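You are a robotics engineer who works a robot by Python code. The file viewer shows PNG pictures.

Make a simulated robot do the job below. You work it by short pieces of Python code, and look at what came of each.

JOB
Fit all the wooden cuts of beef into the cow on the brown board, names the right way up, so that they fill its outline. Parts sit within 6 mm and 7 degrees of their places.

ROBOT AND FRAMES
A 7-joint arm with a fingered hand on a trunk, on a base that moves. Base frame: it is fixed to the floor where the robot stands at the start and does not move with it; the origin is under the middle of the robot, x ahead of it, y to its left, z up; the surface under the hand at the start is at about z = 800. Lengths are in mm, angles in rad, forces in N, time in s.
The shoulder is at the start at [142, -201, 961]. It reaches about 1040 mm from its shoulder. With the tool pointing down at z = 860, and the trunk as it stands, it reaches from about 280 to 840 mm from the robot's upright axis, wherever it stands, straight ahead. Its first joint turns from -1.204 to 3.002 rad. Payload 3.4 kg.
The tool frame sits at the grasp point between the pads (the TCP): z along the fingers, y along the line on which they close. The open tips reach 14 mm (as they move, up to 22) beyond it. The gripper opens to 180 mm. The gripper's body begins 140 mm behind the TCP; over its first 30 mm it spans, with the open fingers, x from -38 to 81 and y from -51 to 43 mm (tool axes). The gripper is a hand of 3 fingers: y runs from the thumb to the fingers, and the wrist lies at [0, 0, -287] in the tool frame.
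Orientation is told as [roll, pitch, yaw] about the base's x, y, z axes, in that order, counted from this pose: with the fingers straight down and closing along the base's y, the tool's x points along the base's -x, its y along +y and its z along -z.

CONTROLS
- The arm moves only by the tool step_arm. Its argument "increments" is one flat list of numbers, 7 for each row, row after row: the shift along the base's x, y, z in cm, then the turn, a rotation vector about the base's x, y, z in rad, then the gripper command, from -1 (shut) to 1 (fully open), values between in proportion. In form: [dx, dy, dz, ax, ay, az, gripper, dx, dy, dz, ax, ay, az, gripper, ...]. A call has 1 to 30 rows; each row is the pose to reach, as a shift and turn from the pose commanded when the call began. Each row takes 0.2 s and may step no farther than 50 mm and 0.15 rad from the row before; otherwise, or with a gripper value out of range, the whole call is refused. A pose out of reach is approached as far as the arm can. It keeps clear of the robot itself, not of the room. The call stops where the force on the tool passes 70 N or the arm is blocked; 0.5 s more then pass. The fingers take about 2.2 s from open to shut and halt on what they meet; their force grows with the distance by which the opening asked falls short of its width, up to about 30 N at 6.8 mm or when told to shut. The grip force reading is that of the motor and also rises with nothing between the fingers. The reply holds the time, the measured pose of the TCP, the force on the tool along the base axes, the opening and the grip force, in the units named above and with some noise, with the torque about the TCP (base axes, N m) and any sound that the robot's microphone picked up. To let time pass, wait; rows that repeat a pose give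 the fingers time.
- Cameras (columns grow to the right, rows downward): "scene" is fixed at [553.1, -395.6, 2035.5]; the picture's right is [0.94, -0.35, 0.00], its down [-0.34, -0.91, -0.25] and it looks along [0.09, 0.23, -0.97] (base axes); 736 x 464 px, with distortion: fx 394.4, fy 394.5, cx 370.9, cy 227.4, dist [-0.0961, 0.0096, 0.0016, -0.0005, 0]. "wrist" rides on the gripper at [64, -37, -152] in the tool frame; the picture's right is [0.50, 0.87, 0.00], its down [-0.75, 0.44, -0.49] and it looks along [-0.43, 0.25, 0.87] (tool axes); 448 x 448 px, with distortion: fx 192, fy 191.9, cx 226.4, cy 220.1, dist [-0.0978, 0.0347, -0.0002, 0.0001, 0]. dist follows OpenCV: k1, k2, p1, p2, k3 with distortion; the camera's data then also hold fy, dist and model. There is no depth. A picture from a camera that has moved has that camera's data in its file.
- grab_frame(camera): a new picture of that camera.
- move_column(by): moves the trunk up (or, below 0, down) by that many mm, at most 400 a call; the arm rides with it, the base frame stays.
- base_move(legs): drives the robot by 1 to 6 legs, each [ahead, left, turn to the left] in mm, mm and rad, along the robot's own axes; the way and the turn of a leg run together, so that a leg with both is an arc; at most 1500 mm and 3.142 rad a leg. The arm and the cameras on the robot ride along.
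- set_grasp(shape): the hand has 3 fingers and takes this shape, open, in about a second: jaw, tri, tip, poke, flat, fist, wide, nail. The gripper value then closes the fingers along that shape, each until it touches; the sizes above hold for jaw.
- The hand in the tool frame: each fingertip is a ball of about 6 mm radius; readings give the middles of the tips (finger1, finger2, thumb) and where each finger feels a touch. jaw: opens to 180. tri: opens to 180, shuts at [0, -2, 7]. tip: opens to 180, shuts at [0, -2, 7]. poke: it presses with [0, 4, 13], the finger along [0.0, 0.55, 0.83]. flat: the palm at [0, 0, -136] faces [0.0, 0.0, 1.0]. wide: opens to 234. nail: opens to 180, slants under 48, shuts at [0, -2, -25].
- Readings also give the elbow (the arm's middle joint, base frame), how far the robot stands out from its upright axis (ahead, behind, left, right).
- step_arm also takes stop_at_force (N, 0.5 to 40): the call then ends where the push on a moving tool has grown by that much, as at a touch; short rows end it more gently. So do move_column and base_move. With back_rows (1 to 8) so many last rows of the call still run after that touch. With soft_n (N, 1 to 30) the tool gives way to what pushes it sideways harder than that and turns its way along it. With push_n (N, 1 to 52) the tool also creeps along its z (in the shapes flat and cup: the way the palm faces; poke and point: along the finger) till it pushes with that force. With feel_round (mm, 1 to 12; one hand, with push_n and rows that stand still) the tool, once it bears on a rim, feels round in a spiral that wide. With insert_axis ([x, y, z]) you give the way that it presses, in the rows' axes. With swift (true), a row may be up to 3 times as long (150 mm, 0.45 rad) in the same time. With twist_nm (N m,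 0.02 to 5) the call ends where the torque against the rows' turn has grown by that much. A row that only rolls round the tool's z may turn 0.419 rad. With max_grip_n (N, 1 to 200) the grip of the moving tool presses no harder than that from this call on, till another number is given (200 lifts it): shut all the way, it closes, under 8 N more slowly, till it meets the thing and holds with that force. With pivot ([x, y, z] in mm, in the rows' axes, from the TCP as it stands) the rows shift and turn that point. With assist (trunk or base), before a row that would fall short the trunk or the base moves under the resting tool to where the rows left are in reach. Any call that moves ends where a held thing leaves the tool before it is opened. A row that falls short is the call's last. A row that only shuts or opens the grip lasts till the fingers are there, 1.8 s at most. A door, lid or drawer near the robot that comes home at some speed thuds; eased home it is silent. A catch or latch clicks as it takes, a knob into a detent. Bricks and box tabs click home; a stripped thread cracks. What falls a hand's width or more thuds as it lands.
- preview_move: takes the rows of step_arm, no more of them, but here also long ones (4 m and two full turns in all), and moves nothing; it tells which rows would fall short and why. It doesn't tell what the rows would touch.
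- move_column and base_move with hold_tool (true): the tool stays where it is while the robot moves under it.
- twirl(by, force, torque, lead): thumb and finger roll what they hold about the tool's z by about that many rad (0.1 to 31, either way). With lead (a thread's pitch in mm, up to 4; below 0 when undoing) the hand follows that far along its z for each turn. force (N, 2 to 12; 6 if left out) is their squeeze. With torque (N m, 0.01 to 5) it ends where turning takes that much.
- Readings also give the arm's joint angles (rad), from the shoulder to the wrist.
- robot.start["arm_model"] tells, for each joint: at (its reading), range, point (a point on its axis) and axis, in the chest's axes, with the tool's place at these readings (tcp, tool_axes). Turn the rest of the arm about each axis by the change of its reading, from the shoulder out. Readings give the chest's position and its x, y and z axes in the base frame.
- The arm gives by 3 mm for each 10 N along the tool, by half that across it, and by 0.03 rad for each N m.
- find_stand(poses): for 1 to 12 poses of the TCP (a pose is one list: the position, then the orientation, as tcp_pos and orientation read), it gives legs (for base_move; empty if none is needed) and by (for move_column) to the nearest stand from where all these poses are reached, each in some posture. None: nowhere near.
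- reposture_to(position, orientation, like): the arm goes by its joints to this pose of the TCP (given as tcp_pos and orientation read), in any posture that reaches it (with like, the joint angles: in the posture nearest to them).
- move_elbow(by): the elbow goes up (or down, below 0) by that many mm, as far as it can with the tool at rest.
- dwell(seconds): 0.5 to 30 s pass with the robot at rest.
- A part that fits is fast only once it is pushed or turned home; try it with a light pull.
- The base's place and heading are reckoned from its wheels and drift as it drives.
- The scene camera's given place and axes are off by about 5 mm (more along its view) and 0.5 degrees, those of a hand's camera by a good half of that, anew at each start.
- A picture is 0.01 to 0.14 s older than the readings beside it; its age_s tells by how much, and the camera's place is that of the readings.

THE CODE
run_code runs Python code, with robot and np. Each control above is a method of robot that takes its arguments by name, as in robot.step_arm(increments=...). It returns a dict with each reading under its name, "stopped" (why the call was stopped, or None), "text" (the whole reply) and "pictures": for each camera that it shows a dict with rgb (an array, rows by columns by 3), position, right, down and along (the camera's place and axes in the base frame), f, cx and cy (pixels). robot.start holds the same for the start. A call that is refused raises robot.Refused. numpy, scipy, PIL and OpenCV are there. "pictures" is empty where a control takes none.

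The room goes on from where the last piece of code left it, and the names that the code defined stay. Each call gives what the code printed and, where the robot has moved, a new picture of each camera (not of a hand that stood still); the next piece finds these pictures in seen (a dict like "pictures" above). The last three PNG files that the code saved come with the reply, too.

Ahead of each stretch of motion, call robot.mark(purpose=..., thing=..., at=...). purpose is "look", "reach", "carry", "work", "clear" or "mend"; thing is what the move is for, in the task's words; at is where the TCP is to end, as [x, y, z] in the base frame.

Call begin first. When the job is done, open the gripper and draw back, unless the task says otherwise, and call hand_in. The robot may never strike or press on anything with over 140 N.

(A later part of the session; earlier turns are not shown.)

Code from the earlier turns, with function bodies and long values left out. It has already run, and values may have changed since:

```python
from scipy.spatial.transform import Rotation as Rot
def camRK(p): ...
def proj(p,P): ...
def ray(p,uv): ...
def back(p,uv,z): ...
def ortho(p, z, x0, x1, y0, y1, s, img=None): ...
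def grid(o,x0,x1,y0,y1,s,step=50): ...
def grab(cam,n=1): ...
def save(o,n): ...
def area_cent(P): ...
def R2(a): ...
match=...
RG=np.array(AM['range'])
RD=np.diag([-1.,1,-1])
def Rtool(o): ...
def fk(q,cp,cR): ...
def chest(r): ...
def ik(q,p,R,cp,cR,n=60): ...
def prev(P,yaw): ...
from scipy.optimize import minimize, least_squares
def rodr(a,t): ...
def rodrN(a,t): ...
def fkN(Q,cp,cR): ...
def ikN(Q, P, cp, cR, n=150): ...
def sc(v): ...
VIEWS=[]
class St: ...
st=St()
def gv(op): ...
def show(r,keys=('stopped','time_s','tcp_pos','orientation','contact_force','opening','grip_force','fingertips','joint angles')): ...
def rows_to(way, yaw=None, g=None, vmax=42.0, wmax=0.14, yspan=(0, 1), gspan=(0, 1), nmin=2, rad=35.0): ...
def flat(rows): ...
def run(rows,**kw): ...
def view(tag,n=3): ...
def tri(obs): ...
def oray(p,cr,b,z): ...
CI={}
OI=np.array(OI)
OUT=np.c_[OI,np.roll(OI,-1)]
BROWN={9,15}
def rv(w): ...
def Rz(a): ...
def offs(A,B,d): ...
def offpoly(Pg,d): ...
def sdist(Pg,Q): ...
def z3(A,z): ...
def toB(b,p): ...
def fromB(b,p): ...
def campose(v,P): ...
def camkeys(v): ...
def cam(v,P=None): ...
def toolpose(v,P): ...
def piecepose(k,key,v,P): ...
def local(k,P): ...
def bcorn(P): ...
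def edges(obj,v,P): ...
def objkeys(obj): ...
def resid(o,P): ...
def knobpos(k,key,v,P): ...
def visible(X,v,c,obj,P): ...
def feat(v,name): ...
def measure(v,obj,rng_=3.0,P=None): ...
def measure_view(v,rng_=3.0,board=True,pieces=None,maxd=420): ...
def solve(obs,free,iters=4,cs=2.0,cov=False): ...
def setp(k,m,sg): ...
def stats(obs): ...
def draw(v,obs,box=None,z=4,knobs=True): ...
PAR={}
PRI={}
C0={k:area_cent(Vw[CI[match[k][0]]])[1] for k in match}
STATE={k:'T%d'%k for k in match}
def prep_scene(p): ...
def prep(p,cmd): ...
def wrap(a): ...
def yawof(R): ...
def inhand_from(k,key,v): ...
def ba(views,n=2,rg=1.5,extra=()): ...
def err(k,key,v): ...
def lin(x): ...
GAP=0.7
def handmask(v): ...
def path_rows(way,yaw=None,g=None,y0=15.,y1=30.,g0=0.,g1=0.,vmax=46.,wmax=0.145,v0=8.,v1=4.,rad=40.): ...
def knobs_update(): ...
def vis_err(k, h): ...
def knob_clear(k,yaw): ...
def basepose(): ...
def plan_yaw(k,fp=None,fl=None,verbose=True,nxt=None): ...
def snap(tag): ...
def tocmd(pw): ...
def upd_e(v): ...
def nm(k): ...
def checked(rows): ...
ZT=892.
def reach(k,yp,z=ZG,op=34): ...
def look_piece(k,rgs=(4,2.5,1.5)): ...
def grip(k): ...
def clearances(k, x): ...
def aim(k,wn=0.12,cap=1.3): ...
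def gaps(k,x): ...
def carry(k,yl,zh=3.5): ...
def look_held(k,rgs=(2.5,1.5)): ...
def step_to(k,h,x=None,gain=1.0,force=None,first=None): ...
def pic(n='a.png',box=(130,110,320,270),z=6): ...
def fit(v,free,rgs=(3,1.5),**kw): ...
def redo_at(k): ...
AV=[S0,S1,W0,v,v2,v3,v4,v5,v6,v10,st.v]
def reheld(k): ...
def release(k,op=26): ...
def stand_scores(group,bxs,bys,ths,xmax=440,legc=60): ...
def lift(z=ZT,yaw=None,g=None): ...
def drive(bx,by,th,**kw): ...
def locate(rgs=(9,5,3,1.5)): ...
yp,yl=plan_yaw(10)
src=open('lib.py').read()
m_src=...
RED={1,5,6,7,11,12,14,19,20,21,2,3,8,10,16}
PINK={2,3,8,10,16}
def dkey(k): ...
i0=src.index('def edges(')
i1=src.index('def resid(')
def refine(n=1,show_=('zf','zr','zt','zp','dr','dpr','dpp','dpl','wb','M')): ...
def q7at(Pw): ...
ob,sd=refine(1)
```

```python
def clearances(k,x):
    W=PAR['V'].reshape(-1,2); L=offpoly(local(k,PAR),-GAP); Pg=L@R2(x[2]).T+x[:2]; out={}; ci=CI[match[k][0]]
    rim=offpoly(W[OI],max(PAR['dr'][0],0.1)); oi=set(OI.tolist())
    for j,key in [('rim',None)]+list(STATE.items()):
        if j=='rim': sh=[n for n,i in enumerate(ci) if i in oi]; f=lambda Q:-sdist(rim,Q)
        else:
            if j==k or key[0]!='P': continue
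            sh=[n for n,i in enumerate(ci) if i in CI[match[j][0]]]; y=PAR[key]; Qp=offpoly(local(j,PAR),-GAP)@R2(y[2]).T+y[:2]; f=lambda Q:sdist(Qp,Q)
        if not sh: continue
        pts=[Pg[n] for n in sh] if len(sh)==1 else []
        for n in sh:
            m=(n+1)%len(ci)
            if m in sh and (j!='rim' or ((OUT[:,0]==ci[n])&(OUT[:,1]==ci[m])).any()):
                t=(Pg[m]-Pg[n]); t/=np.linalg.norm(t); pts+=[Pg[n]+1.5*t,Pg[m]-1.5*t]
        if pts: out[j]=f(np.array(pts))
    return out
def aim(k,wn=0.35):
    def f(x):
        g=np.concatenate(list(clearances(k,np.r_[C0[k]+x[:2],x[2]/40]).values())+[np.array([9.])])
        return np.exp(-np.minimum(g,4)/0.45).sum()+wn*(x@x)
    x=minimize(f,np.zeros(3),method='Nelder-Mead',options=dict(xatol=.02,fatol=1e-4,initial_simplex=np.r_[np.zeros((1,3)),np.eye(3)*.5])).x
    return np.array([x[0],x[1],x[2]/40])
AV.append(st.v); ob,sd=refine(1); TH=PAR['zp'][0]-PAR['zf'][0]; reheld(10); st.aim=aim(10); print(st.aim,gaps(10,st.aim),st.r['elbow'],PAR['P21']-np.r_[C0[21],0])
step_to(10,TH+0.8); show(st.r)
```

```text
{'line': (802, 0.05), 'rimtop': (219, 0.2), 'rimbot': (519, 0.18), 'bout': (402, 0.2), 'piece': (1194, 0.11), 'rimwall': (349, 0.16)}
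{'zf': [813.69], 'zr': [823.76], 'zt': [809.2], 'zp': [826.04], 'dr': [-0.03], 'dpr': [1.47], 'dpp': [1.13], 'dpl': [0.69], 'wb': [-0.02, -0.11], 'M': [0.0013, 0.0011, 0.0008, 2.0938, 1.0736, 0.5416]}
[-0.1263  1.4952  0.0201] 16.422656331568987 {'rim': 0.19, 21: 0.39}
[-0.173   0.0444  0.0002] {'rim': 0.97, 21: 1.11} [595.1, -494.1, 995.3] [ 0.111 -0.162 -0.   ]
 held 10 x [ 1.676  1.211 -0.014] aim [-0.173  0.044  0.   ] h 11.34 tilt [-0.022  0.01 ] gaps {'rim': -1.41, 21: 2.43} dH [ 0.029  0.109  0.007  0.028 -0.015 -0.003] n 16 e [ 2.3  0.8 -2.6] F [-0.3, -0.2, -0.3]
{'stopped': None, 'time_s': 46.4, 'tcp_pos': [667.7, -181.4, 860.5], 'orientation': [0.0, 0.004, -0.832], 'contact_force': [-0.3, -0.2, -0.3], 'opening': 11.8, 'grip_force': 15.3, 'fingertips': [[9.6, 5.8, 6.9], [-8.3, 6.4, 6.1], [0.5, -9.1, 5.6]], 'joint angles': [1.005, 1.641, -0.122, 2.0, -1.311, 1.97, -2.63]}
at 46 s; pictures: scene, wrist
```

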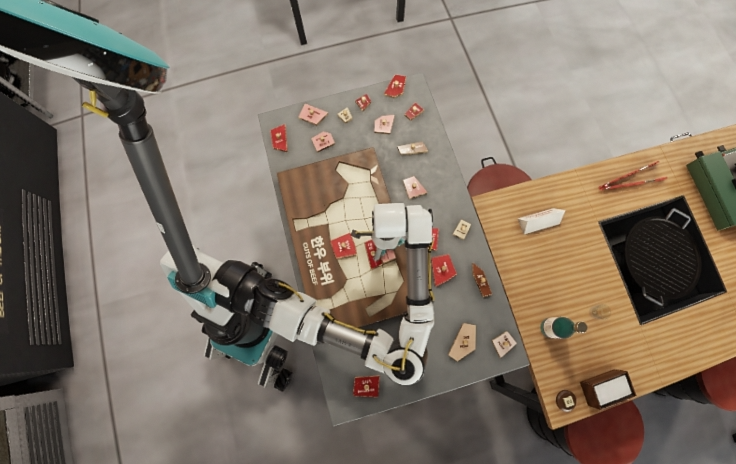

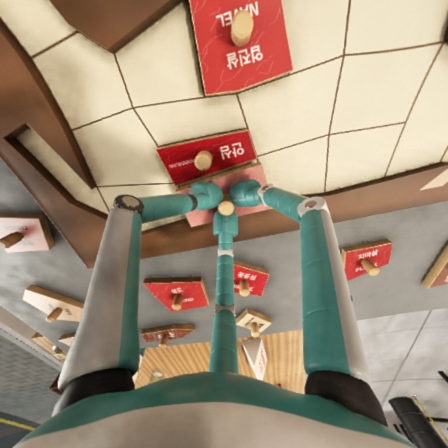

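```python
robot.mark(purpose='carry',thing=nm(10),at=[float(st.p[0]),float(st.p[1]),846.])
r=run([(st.p+[-0.8,-0.5,7],st.yaw+0.007,st.g)])
r=robot.move_elbow(by=120); st.r=r; show(r); print(r['elbow'],r['text'][:200])
look_held(10,(4,2.5,1.5))
```

```text
{'stopped': None, 'time_s': 48.8, 'tcp_pos': [665.6, -182.1, 866.1], 'orientation': [-0.006, 0.008, -0.824], 'contact_force': [0.2, 0.0, 0.1], 'opening': 11.5, 'grip_force': 14.4, 'fingertips': [[9.6, 5.8, 6.9], [-8.3, 6.4, 6.1], [0.5, -9.1, 5.6]], 'joint angles': [0.834, 2.04, -0.227, 2.004, -1.084, 1.599, -2.81]}
[526.1, -511.6, 1132.6] time_s: 48.8
tcp_pos: [665.6, -182.1, 866.1]
orientation: [-0.006, 0.008, -0.824]
contact_force: [0.2, 0.0, 0.1]
torque: [-0.01, 0.0, 0.01]
opening: 11.5
grip_force: 14.4
shape: jaw
fingertips: [[9.6,
 held 10 x [-1.238 -0.561  0.013] aim [-0.173  0.044  0.   ] h 20.90 tilt [-0.015  0.016] gaps {'rim': 1.49, 21: -0.48} dH [-0.057  0.14   0.025 -0.111 -0.01  -0.   ] n 15 e [ 0.3 -0.5  0.1] F [0.2, 0.0, 0.1]
at 49 s; pictures: scene, wrist
```

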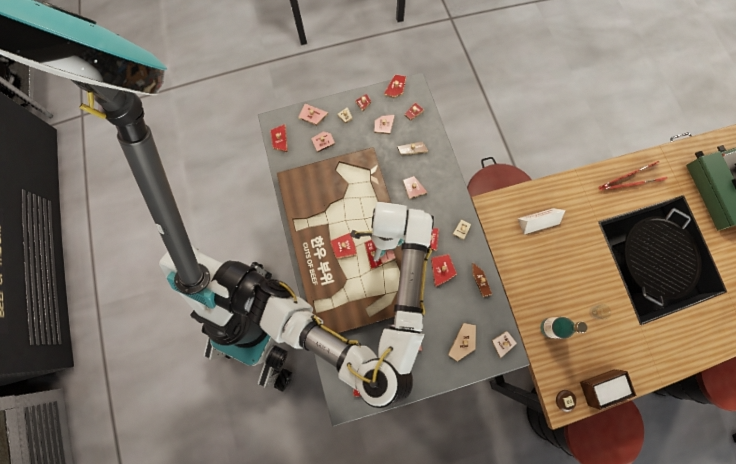

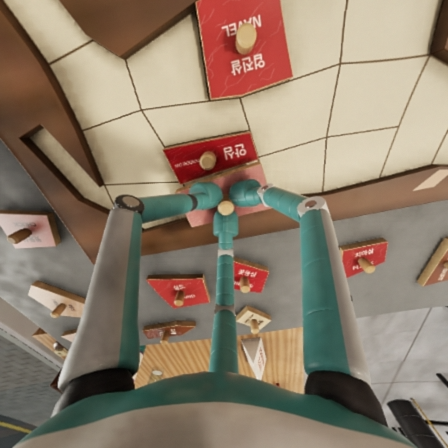

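```python
hk=STATE[10]; keep=PAR[hk].copy(); ims=[]
for x in VIEWS[-3:]:
    ob=fit(x,[hk],(1.5,1.5)); o=[o for o in ob if o['obj'][:2]==('piece',10)][0]
    print(PAR[hk]-st.H,o['i'],(o['r']*o['sig']).round(2)); ims.append(draw(x,ob,(170,150,290,240),7))
save(np.vstack(ims),'a.png')
```

```text
[ 0.0131  0.0933  0.0236 -0.0101 -0.0135 -0.0036] [0 0 0 0 0 0 1 2 2 2 2 2 2 3 3] [-0.13 -0.15 -0.12 -0.11  0.05  0.23  0.11  0.08  0.13  0.14 -0.19 -0.27 -0.26  0.02  0.08]
[ 0.0288  0.1083  0.007   0.0295 -0.0147 -0.0031] [0 0 0 0 0 0 0 1 2 2 2 2 2 2 3 3] [-0.11 -0.29  0.04 -0.03 -0.04 -0.1   0.34  0.18  0.22  0.11 -0.03 -0.14 -0.22 -0.4   0.07  0.08]
[-0.0668  0.1155  0.0236 -0.1153 -0.0087 -0.0014] [0 0 0 0 0 0 0 1 2 2 2 2 2 2 3 3] [-0.06 -0.18 -0.05 -0.12 -0.13  0.39  0.39 -0.07  0.04  0.18  0.18 -0.08 -0.24 -0.3   0.01 -0.03]
at 49 s; pictures: a.png
```

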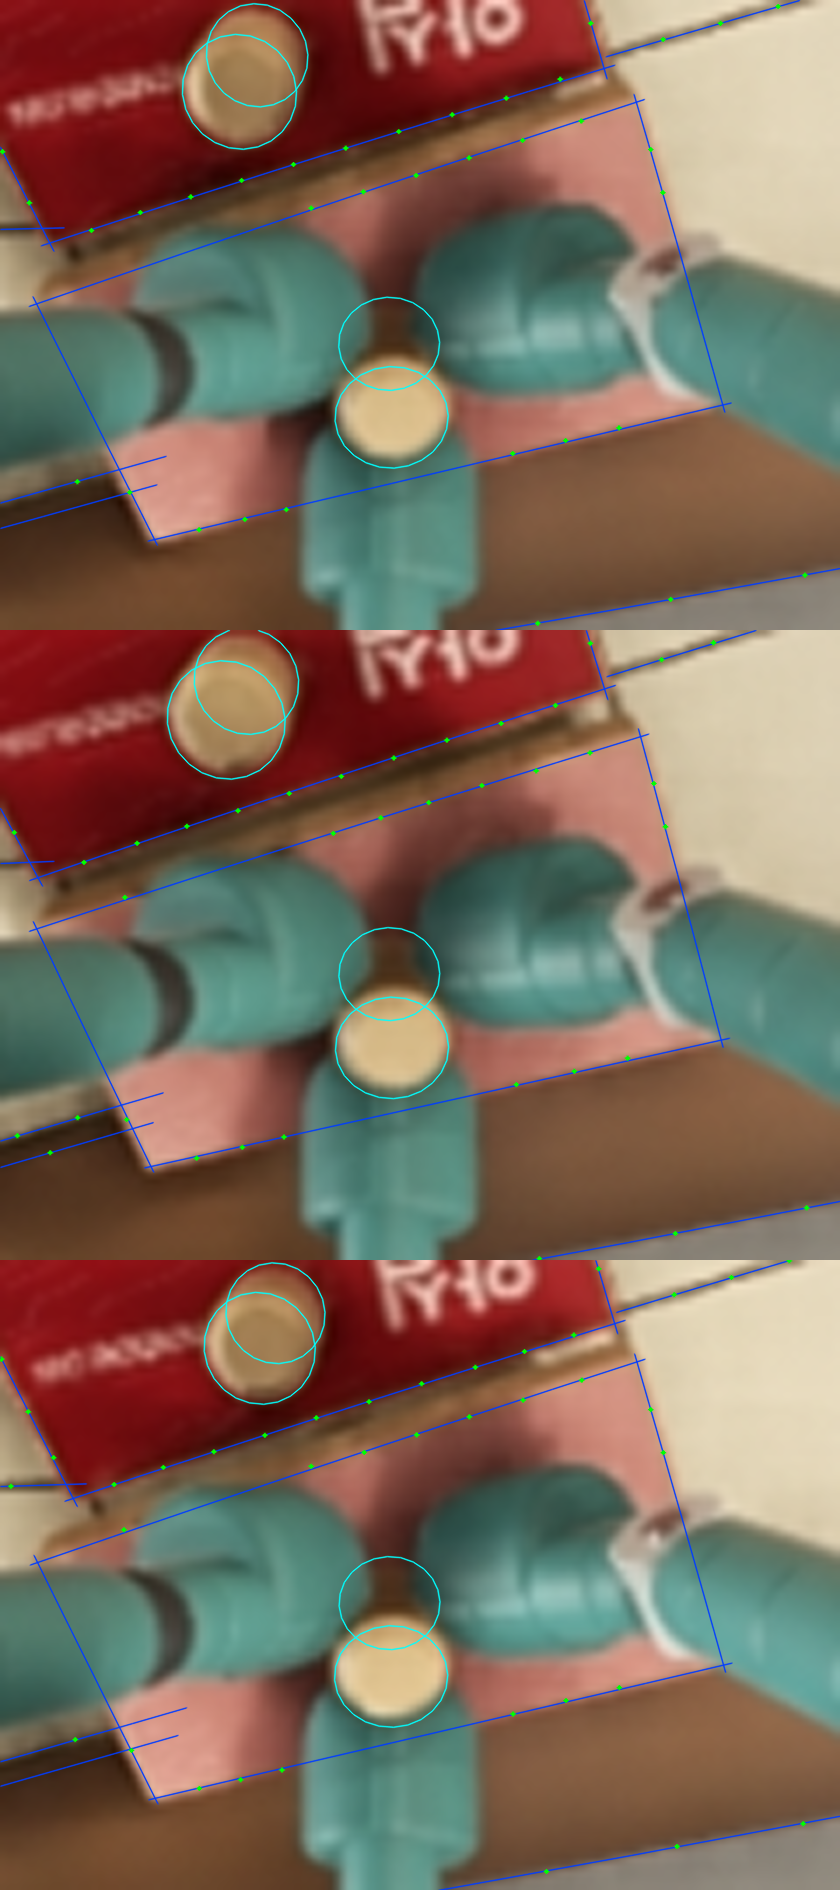

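```python
def step_to(k,h,x=None,gain=1.0,force=None):
    x=st.aim if x is None else x; d=(x-st.x)*gain; Rb=R2(-PAR[st.B][2]); p1=st.p+np.r_[Rb@d[:2],0]; y=st.yaw+d[2]; dz=h-st.h
    if abs(dz)<3: rows=[(p1+[0,0,dz],y,st.g)]
    elif h>TH: rows=[(p1+[0,0,dz*t],y,st.g) for t in(.4,.8,1)]
    else:
        z1=-min(1.5,max(st.h-TH-1,0)) if st.h>TH-3 else dz*.2
        rows=[(p1+[0,0,z1],y,st.g)]+[(p1+[0,0,z1+(dz-z1)*t],y,st.g) for t in(.3,.62,.88,1)]
    q=np.array(st.r['joint angles']); r=run(rows,**({} if force is None else dict(stop_at_force=force)))
    print('  dq',np.round((np.array(r['joint angles'])-q)*1000).astype(int),'cmd',d.round(3),round(dz,1))
    return look_held(k)
reheld(10)
step_to(10,TH+2)
```

```text
[-1.2626 -0.5701  0.0113] 20.89633033587188 {'rim': 1.58, 21: -0.44}
  dq [ -3  -7  -9  10 -17 -14  16] cmd [ 1.09   0.614 -0.011] -6.5
 held 10 x [0.699 0.265 0.002] aim [-0.173  0.044  0.   ] h 13.60 tilt [-0.016  0.008] gaps {'rim': 0.03, 21: 1.91} dH [-0.095  0.135  0.024 -0.095 -0.008 -0.001] n 15 e [ 1.1 -0.3 -0.7] F [0.9, 0.6, 1.3]
at 50 s; pictures: scene, wrist
```

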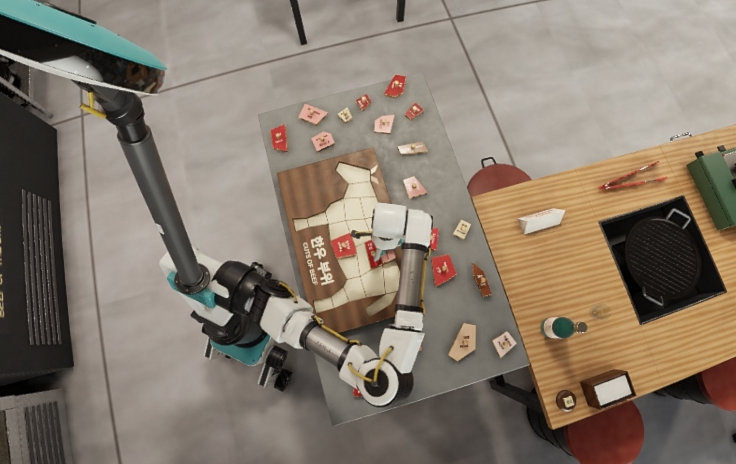

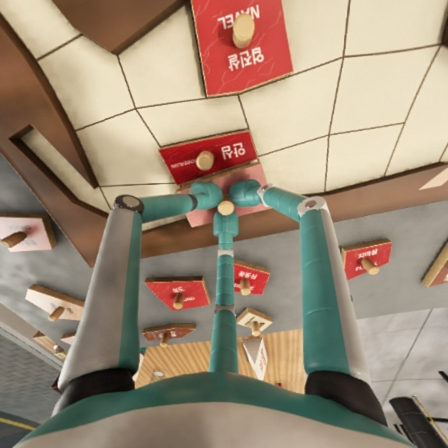

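```python
step_to(10,1.2,gain=0.85,force=4); show(st.r); pic()
```

```text
dq [ 14 -12 -31  18 -21 -18   8] cmd [-0.741 -0.188 -0.002] -12.4
 held 10 x [-0.059 -0.467  0.004] aim [-0.173  0.044  0.   ] h 1.75 tilt [-0.02   0.012] gaps {'rim': 0.69, 21: 1.08} dH [-0.087  0.326  0.025  0.017 -0.014 -0.001] n 15 e [ 0.9 -1.  -0.2] F [-0.5, -0.1, -1.0]
{'stopped': None, 'time_s': 51.7, 'tcp_pos': [665.8, -180.7, 848.7], 'orientation': [-0.005, 0.002, -0.832], 'contact_force': [-0.5, -0.1, -1.0], 'opening': 11.6, 'grip_force': 14.7, 'fingertips': [[9.6, 5.8, 6.9], [-8.3, 6.4, 6.1], [0.5, -9.1, 5.6]], 'joint angles': [0.845, 2.021, -0.267, 2.032, -1.122, 1.567, -2.786]}
at 52 s; pictures: scene, wrist, a.png
```

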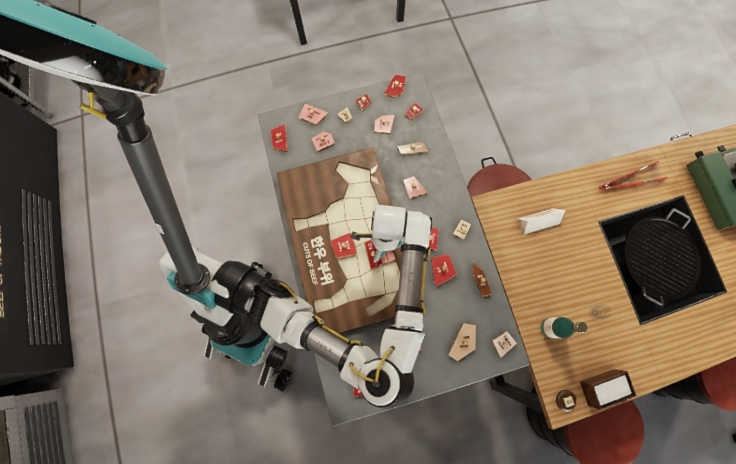

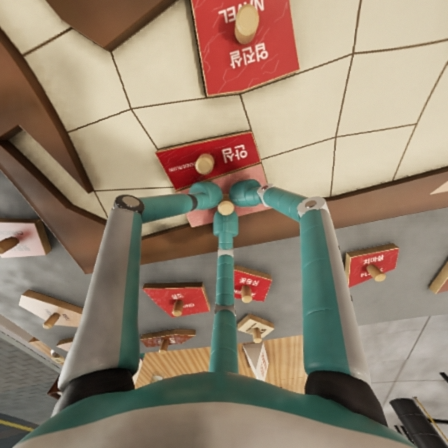

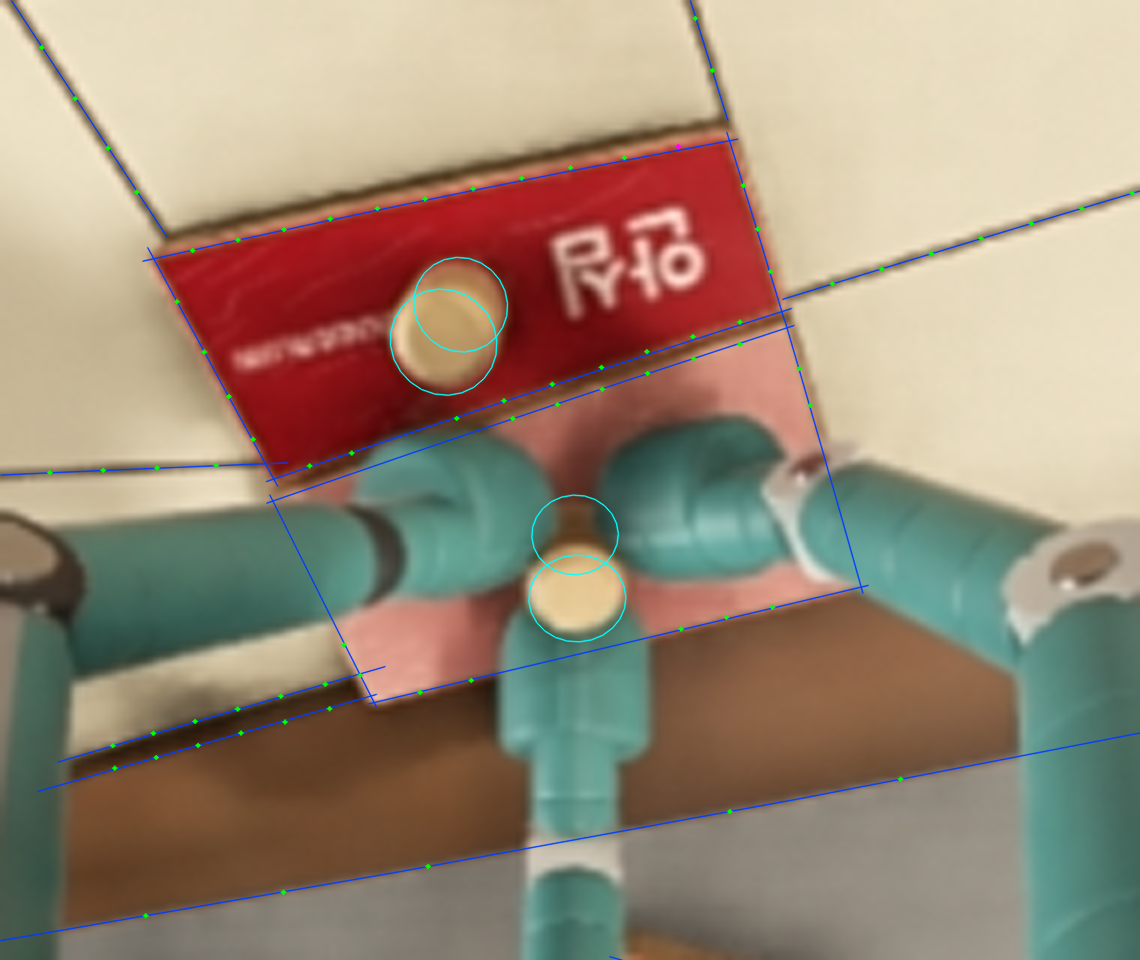

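```python
def release(k,op=26,gain=0.6):
    d=(st.aim-st.x)*gain if st.h>0.6 else np.zeros(3)
    p=st.p+np.r_[R2(-PAR[st.B][2])@d[:2],-np.clip(st.h-0.2,0,1.8)]; y=st.yaw+d[2]; rows=[(p,y,st.g)] if st.h>0.6 else []
    if not rows: p=st.p.copy()
    if rows: run(rows)
    robot.mark(purpose='clear',thing=nm(k),at=[float(st.p[0]),float(st.p[1]),ZT])
    r=run([(p,y,gv(op))]); key='P%d'%k; setp(key,[*(C0[k]+st.x[:2]),st.x[2]],[.8,.8,.03]); STATE[k]=key
    v=snap('rel%d'%k); ob=fit(v,[key],(2.5,1.5)); nb=[STATE[j] for j in clearances(k,PAR[key]) if j!='rim']; old={n:PAR[n].copy() for n in nb}
    for n in nb: PRI[n]=(PAR[n].copy(),np.array([.3,.3,.008]))
    ob=fit(v,[key]+nb,(1.5,1.5)); upd_e(v); st.v=v; st.ob=ob; x=PAR[key]-np.r_[C0[k],0]
    print(' placed',k,x.round(3),'gaps',gaps(k,x),'nb',{n:(PAR[n]-old[n]).round(3).tolist() for n in nb},v['st'].get('piece'),'e',st.e.round(1),'t',r['time_s']); PRI[key]=(PAR[key].copy(),np.array([1,1,.03])); return v
release(10); pic(); AV.append(st.v)
for k in (12,14,15,18,17): plan_yaw(k)
```

```text
placed 10 [0.109 0.02  0.002] gaps {'rim': 0.61, 21: 1.52} nb {'P21': [-0.268, 0.056, 0.007]} (117, 0.1) e [ 0.7 -0.5 -0.7] t 53.6
piece 12 ribeye yaw now 5.45 pick 5.00 place 2.36 vis 0.30 clear 32.5 q7 -2.7 0.42 margins [0.53 0.51] [0. 0.]
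piece 14 round yaw now 5.45 pick 4.48 place 1.31 vis 0.29 clear 43.0 q7 -2.39 1.23 margins [0.5 0.3] [0.  0.1]
piece 15 tail yaw now 5.45 pick 4.39 place 3.05 vis 0.30 clear 99.0 q7 -2.67 -0.72 margins [0.53 0.25] [0.  0.1]
piece 18 plate yaw now 5.45 pick 3.86 place 3.58 vis 0.44 clear 16.8 q7 -2.66 -0.43 margins [0.52 0.3 ] [0.  0.1]
piece 17 head yaw now 5.45 pick 4.24 place 2.88 vis 0.30 clear 99.0 q7 -2.64 0.15 margins [0.36 0.27] [0.  0.1]
at 54 s; pictures: scene, wrist, a.png
```

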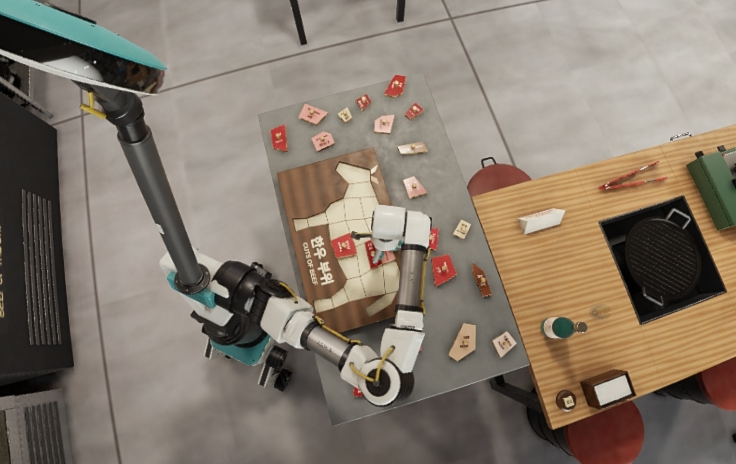

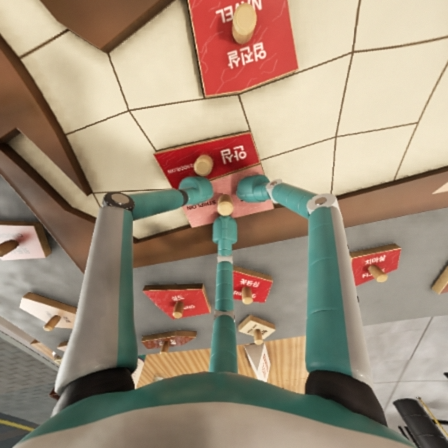

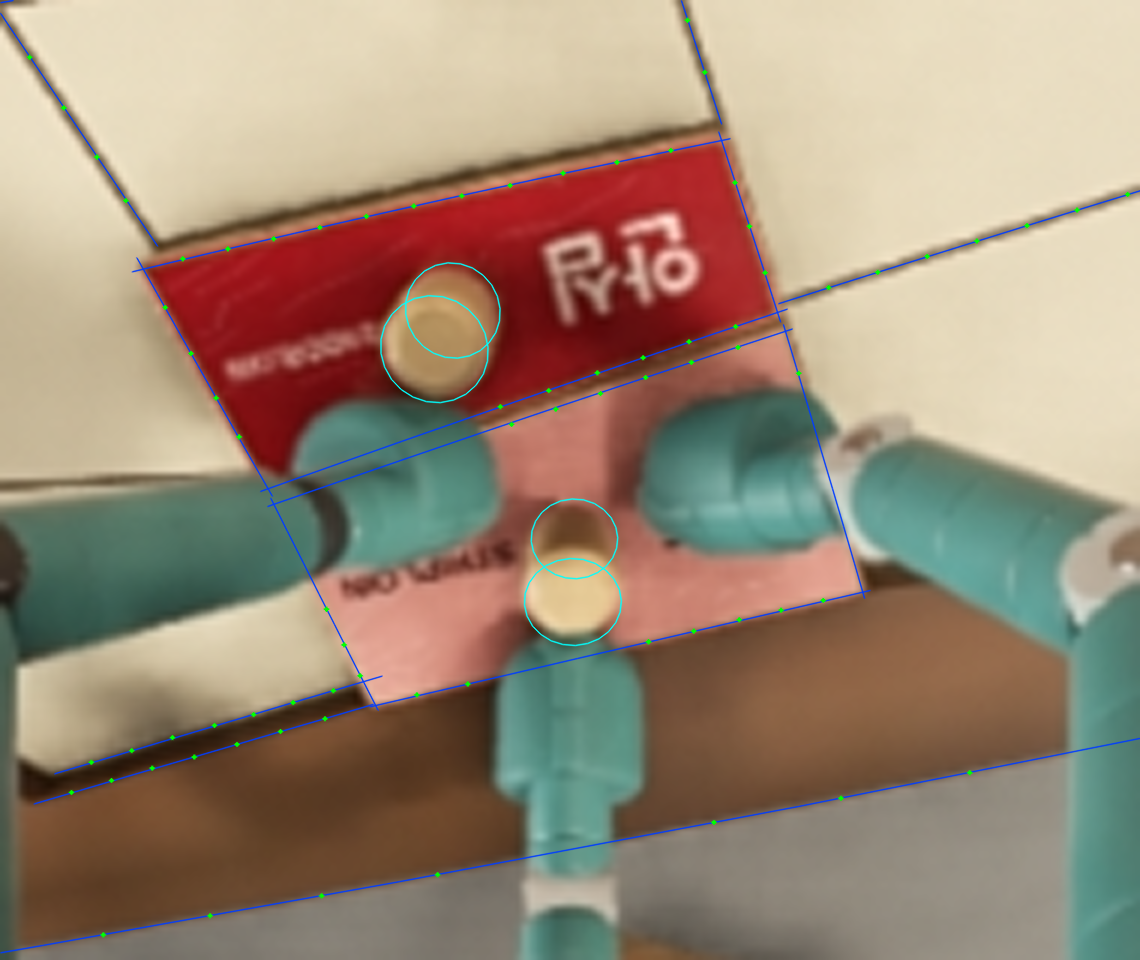

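```python
def simik(q,pts,cp_,cR_,W=None,sub=3):
    q=np.array(q,float); W=np.ones(7) if W is None else W; p0,R0_,_,_=fk(q,cp_,cR_); out=[]; last=(np.zeros(3),0.)
    for dp,dy in pts:
        for t in np.arange(1,sub+1)/sub:
            P=p0+last[0]+(dp-last[0])*t; R=Rz(last[1]+(dy-last[1])*t)@R0_
            for it in range(2):
                pp,RR,pt,ax=fk(q,cp_,cR_); e=np.r_[(P-pp)/1000,Rot.from_matrix(R@RR.T).as_rotvec()]; J=np.r_[np.cross(ax,pp-pt).T/1000,ax.T]
                q=q+W*(J.T@np.linalg.solve((J*W)@J.T+1e-6*np.eye(6),e))
        last=(dp,dy); out.append((q.copy(),pt[3]))
    return out
vs={}
for x in VIEWS: vs.setdefault(x['tag'],x)
for a,b_ in (('grip19','over19'),('rel19','at21'),('grip21','held21'),('stand','at10'),('grip10','held10')):
    A,B=vs[a],vs[b_]; d=B['cmd']-A['cmd']; dy=A['r']['orientation'][2]; dy=wrap(B['r']['orientation'][2]-dy)
    up=np.array([0,0,900-A['cmd'][2]]); pts=[(up,0)]+[(up+np.r_[d[:2],0]*t,dy*t) for t in np.linspace(.1,1,10)]+[(d,dy)]
    o=simik(A['r']['joint angles'],pts,*chest(A['r'])); print(a,np.array(A['r']['joint angles']),'\n  sim',o[-1][0].round(3),o[-1][1].round(),'\n  got',np.array(B['r']['joint angles']),B['r']['elbow'])
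```

```text
grip19 [ 0.873  1.986 -0.302  1.977 -1.164  1.581  1.826] 
  sim [-0.116  2.525  0.743  1.864 -0.829  1.32   0.622] [ 330. -407. 1228.] 
  got [-0.204  2.466  0.876  1.862 -0.909  1.396  0.693] [345.6, -421.2, 1202.0]
rel19 [-0.25   2.468  0.866  1.883 -0.944  1.349  0.721] 
  sim [-0.175  1.95   0.597  1.166 -1.268  1.66   0.055] [ 254. -551. 1078.] 
  got [-0.176  1.944  0.613  1.183 -1.285  1.663  0.072] [251.5, -553.6, 1075.4]
grip21 [-0.175  1.95   0.613  1.176 -1.281  1.667  0.068] 
  sim [-0.456  2.388  1.071  1.614 -1.082  1.563 -2.003] [ 383. -445. 1141.] 
  got [-0.417  2.389  1.038  1.623 -1.07   1.552 -2.011] [377.9, -443.1, 1144.6]
stand [-0.407  2.407  1.07   1.578 -1.047  1.607 -2.04 ] 
  sim [-0.632  2.318  0.932  0.797 -1.158  1.639 -2.584] [ 679. -241. 1083.] 
  got [-0.625  2.323  0.906  0.799 -1.143  1.628 -2.587] [672.7, -243.9, 1088.2]
grip10 [-0.625  2.327  0.906  0.792 -1.141  1.632 -2.588] 
  sim [-0.009  1.571  0.979  1.996 -1.327  2.062 -2.618] [ 606. -486.  978.] 
  got [ 0.846  1.602  0.063  1.991 -1.321  2.011 -2.634] [595.1, -494.1, 995.3]
at 54 s; pictures: none, as the robot has not moved
```

```python
def predict(rows,q=None):
    o=simik(st.r['joint angles'] if q is None else q,[(p-st.p,y-st.yaw) for p,y,g in rows],*chest(st.r),sub=1)
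    Q=np.array([x[0] for x in o]); E=np.array([x[1] for x in o]); mar=np.minimum(Q-RG[:,0],RG[:,1]-Q)
    return Q[-1],mar[-1],E
_checked=checked if '_checked' not in globals() else _checked
def checked(rows):
    q,mar,E=predict(rows); print('  pred q',q.round(2),'margin %.2f j%d'%(mar.min(),mar.argmin()+1),'elbow',E[-1].round(),'min z',E[:,2].min().round(),'rows',len(rows))
    return _checked(rows)
def plan_posture(k,yp,yl):
    T=PAR[STATE[k]]; a=tocmd([*T[:2],830]); b=tocmd([*C0[k],860]); pts=[]
    def seg(p0,p1,y0,y1):
        up=np.array([p0[0],p0[1],900]); ov=np.array([p1[0],p1[1],900])
        return [(up,y0,0)]+[(up+(ov-up)*t,y0+(y1-y0)*t,0) for t in np.linspace(0,1,24)[1:]]+[(p1,y1,0)]
    r1=seg(st.p,a,st.yaw,yp); r2=seg(a,b,yp,yl)
    for nm_,rows in(('pick',r1),('place',r1+r2)):
        q,mar,E=predict(rows); print('  ',nm_,q.round(2),'margin %.2f j%d'%(mar.min(),mar.argmin()+1),'elbow',E[-1].round())
def pick(k,yp):
    reach(k,yp); pic('b.png',z=4)
    if np.abs(st.d[:2]).max()>5 or abs(st.d[2])>4: raise RuntimeError('check')
    AV.append(st.v); grip(k)
yp,yl=plan_yaw(12); plan_posture(12,yp,yl)
pick(12,yp); carry(12,yl,zh=7); pic(box=(60,40,390,320),z=4.5)
```

```text
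piece 12 ribeye yaw now 5.45 pick 5.00 place 2.36 vis 0.30 clear 32.5 q7 -2.7 0.42 margins [0.53 0.51] [0. 0.]
   pick [ 0.44  2.04 -0.14  1.58 -1.1   1.48 -2.68] margin 0.32 j7 elbow [ 571. -465. 1139.]
   place [ 0.41  2.74 -0.39  2.03 -0.44  1.   -0.15] margin -0.18 j2 elbow [ 443. -333. 1318.]
  pred q [ 0.44  2.04 -0.14  1.58 -1.11  1.48 -2.68] margin 0.33 j7 elbow [ 573. -463. 1139.] min z 1130.0 rows 9
 at 12 off [-0.54 -0.22] z 829.7 moved [ 0.095 -0.209 -0.004] n 16 e [ 1.3 -0.5 -0.6] {'line': (4, 0.06), 'rimtop': (7, 0.56), 'rimbot': (4, 0.33), 'rimwall': (3, 0.91), 'bout': (12, 0.36), 'piece': (87, 0.07)} F [0.4, 0.0, -0.2]
 grip 12 op 10.8 10.2 knob [-0.42  0.41] H [ -1.798  -0.314  -2.311 -20.041   0.002  -0.003] turned 0.049 n 15 F [0.5, -0.2, 0.6]
  pred q [ 0.43  2.73 -0.37  2.03 -0.46  1.02 -0.08] margin -0.17 j2 elbow [ 442. -337. 1318.] min z 1142.0 rows 24
 held 12 x [ 0.831  0.759 -0.022] aim [-0.397  0.25   0.   ] h 20.50 tilt [-0.007 -0.002] gaps {'rim': -0.57, 10: 1.68, 21: 3.43} dH [-0.055 -0.071 -0.024 -0.024  0.001  0.006] n 15 e [ 2.4 -0.1  0.3] F [-0.3, -0.2, -0.4]
at 63 s; pictures: scene, wrist, b.png, a.png
```

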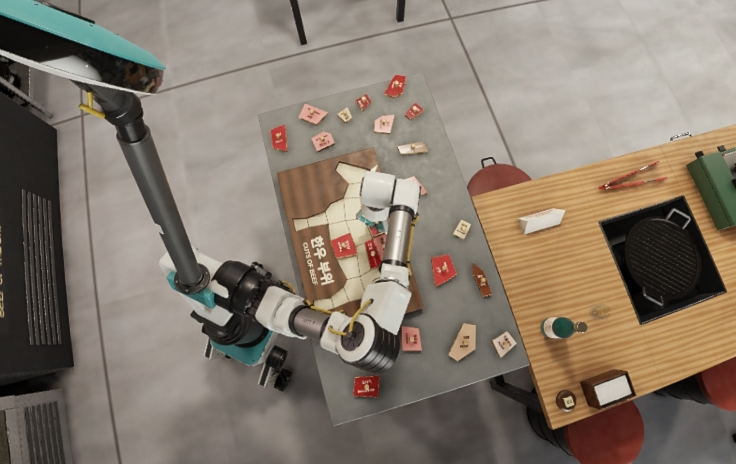

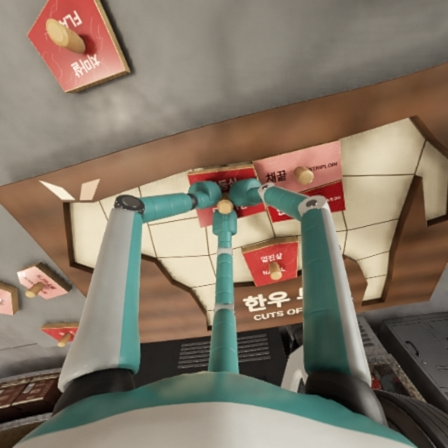

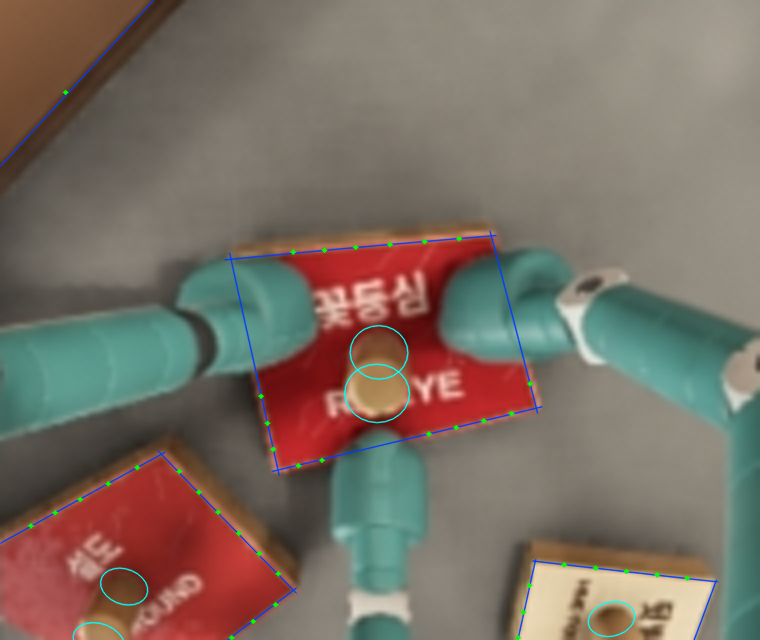

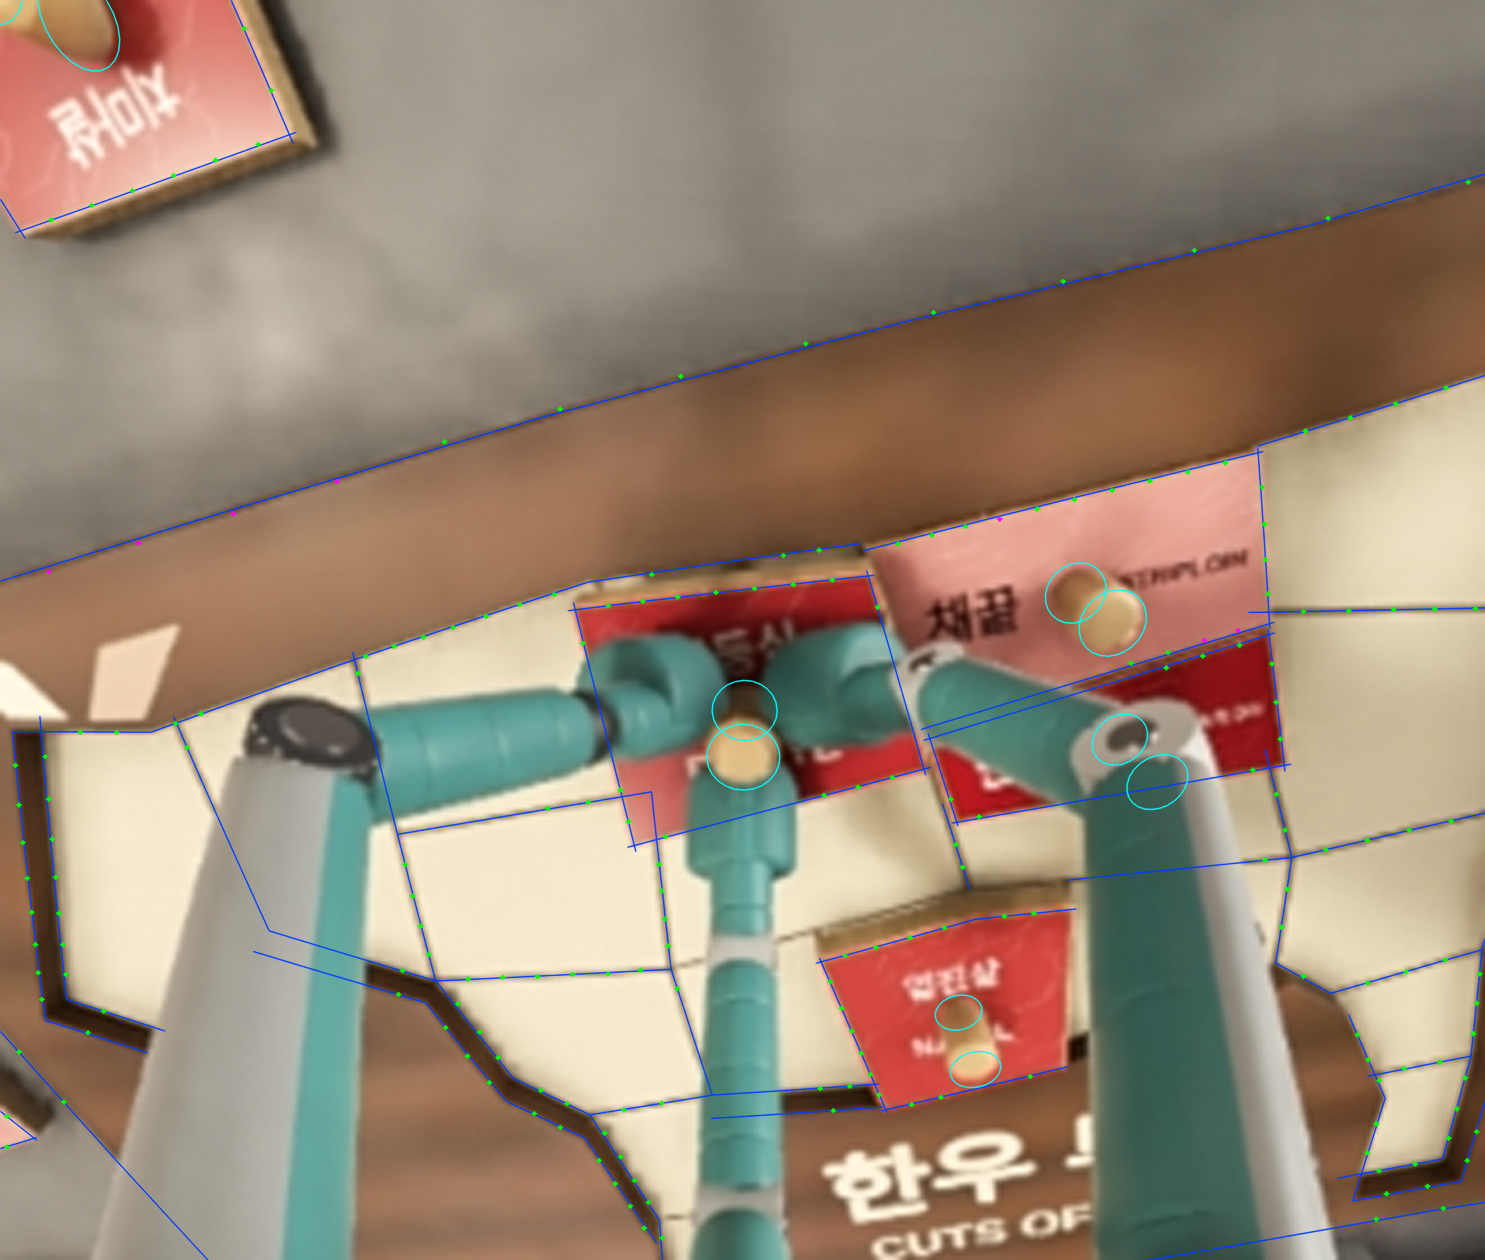

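```python
show(st.r); AV.append(st.v)
step_to(12,1.5,x=st.aim+[-0.9,0.7,0],force=4); show(st.r)
```

```text
{'stopped': None, 'time_s': 62.6, 'tcp_pos': [671.1, -101.5, 866.6], 'orientation': [-0.001, 0.003, 2.303], 'contact_force': [-0.3, -0.2, -0.4], 'opening': 9.9, 'grip_force': 10.8, 'fingertips': [[8.8, 6.0, 6.2], [-9.1, 5.6, 6.3], [0.1, -9.6, 7.1]], 'joint angles': [0.449, 2.332, -0.07, 1.963, -0.862, 1.295, 0.307]}
  dq [-16 -18 -12  32 -30 -38   7] cmd [-2.128  0.192  0.022] -19.0
 held 12 x [-2.267 -0.029 -0.007] aim [-0.397  0.25   0.   ] h 1.07 tilt [-0.007  0.002] gaps {'rim': 2.81, 10: 1.31, 21: 1.7} dH [-0.194 -0.048 -0.027  0.072  0.004  0.004] n 16 e [ 1.3 -1.  -0.2] F [-1.2, -0.3, -0.5]
{'stopped': None, 'time_s': 64.0, 'tcp_pos': [668.2, -102.8, 846.6], 'orientation': [0.003, 0.003, 2.32], 'contact_force': [-1.2, -0.3, -0.5], 'opening': 9.9, 'grip_force': 10.8, 'fingertips': [[8.8, 6.0, 6.2], [-9.1, 5.6, 6.3], [0.1, -9.6, 7.1]], 'joint angles': [0.433, 2.314, -0.082, 1.995, -0.892, 1.257, 0.314]}
at 64 s; pictures: scene, wrist
```

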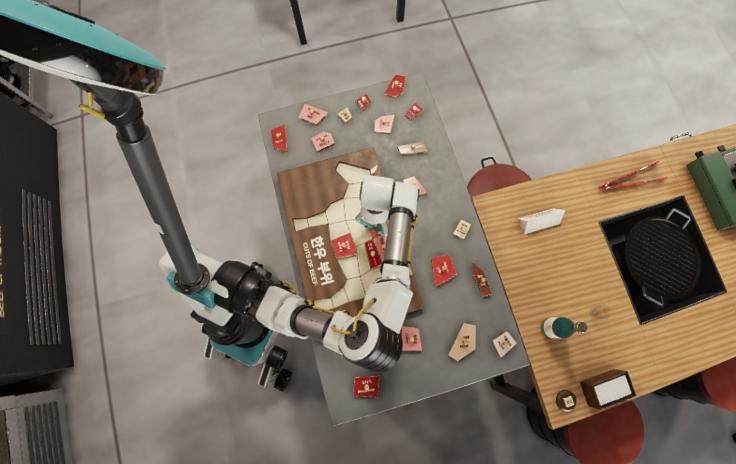

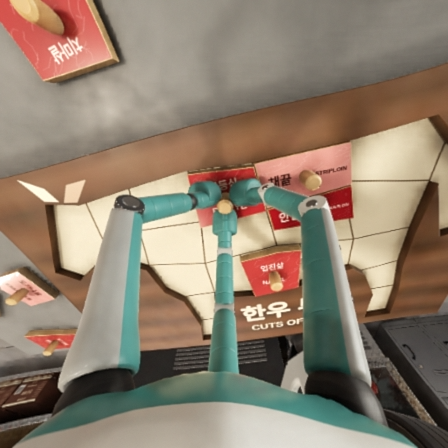

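```python
def off(): 
    d=st.aim-st.x; return np.hypot(*d[:2]),abs(d[2])
def finish(k,tol=0.6,n=3):
    st.aim=aim(k,1.2)
    for i in range(n):
        if off()[0]<tol and off()[1]<0.014: break
        step_to(k,max(min(st.h,1.2),0.9),gain=0.85)
    release(k); AV.append(st.v)
finish(12); pic()
```

```text
dq [ -2  -3   2  -7  -2   3 -12] cmd [1.765 0.112 0.006] 0.0
 held 12 x [-1.046  0.068  0.001] aim [-0.19   0.103  0.   ] h 1.01 tilt [-0.007  0.002] gaps {'rim': 1.81, 10: 1.48, 21: 1.74} dH [-0.169 -0.037 -0.026  0.06   0.003  0.005] n 16 e [ 0.8 -1.  -0.3] F [-0.4, -0.3, -1.1]
  dq [-2  0  0 -4  0  0 -2] cmd [ 0.727  0.03  -0.001] 0.0
 held 12 x [ 0.186  0.175 -0.003] aim [-0.19   0.103  0.   ] h 0.70 tilt [-0.006  0.001] gaps {'rim': 0.57, 10: 1.46, 21: 2.6} dH [-0.097  0.    -0.031  0.066  0.002  0.005] n 16 e [ 1.4 -1.  -0.6] F [-0.7, 0.3, -0.3]
 placed 12 [-0.352  0.769 -0.003] gaps {'rim': 1.17, 10: 2.21, 21: 2.73} nb {'P10': [-0.449, -0.177, 0.0], 'P21': [0.1, -0.099, -0.006]} (82, 0.13) e [ 0.6 -0.7 -1.1] t 66.8
at 67 s; pictures: scene, wrist, a.png
```

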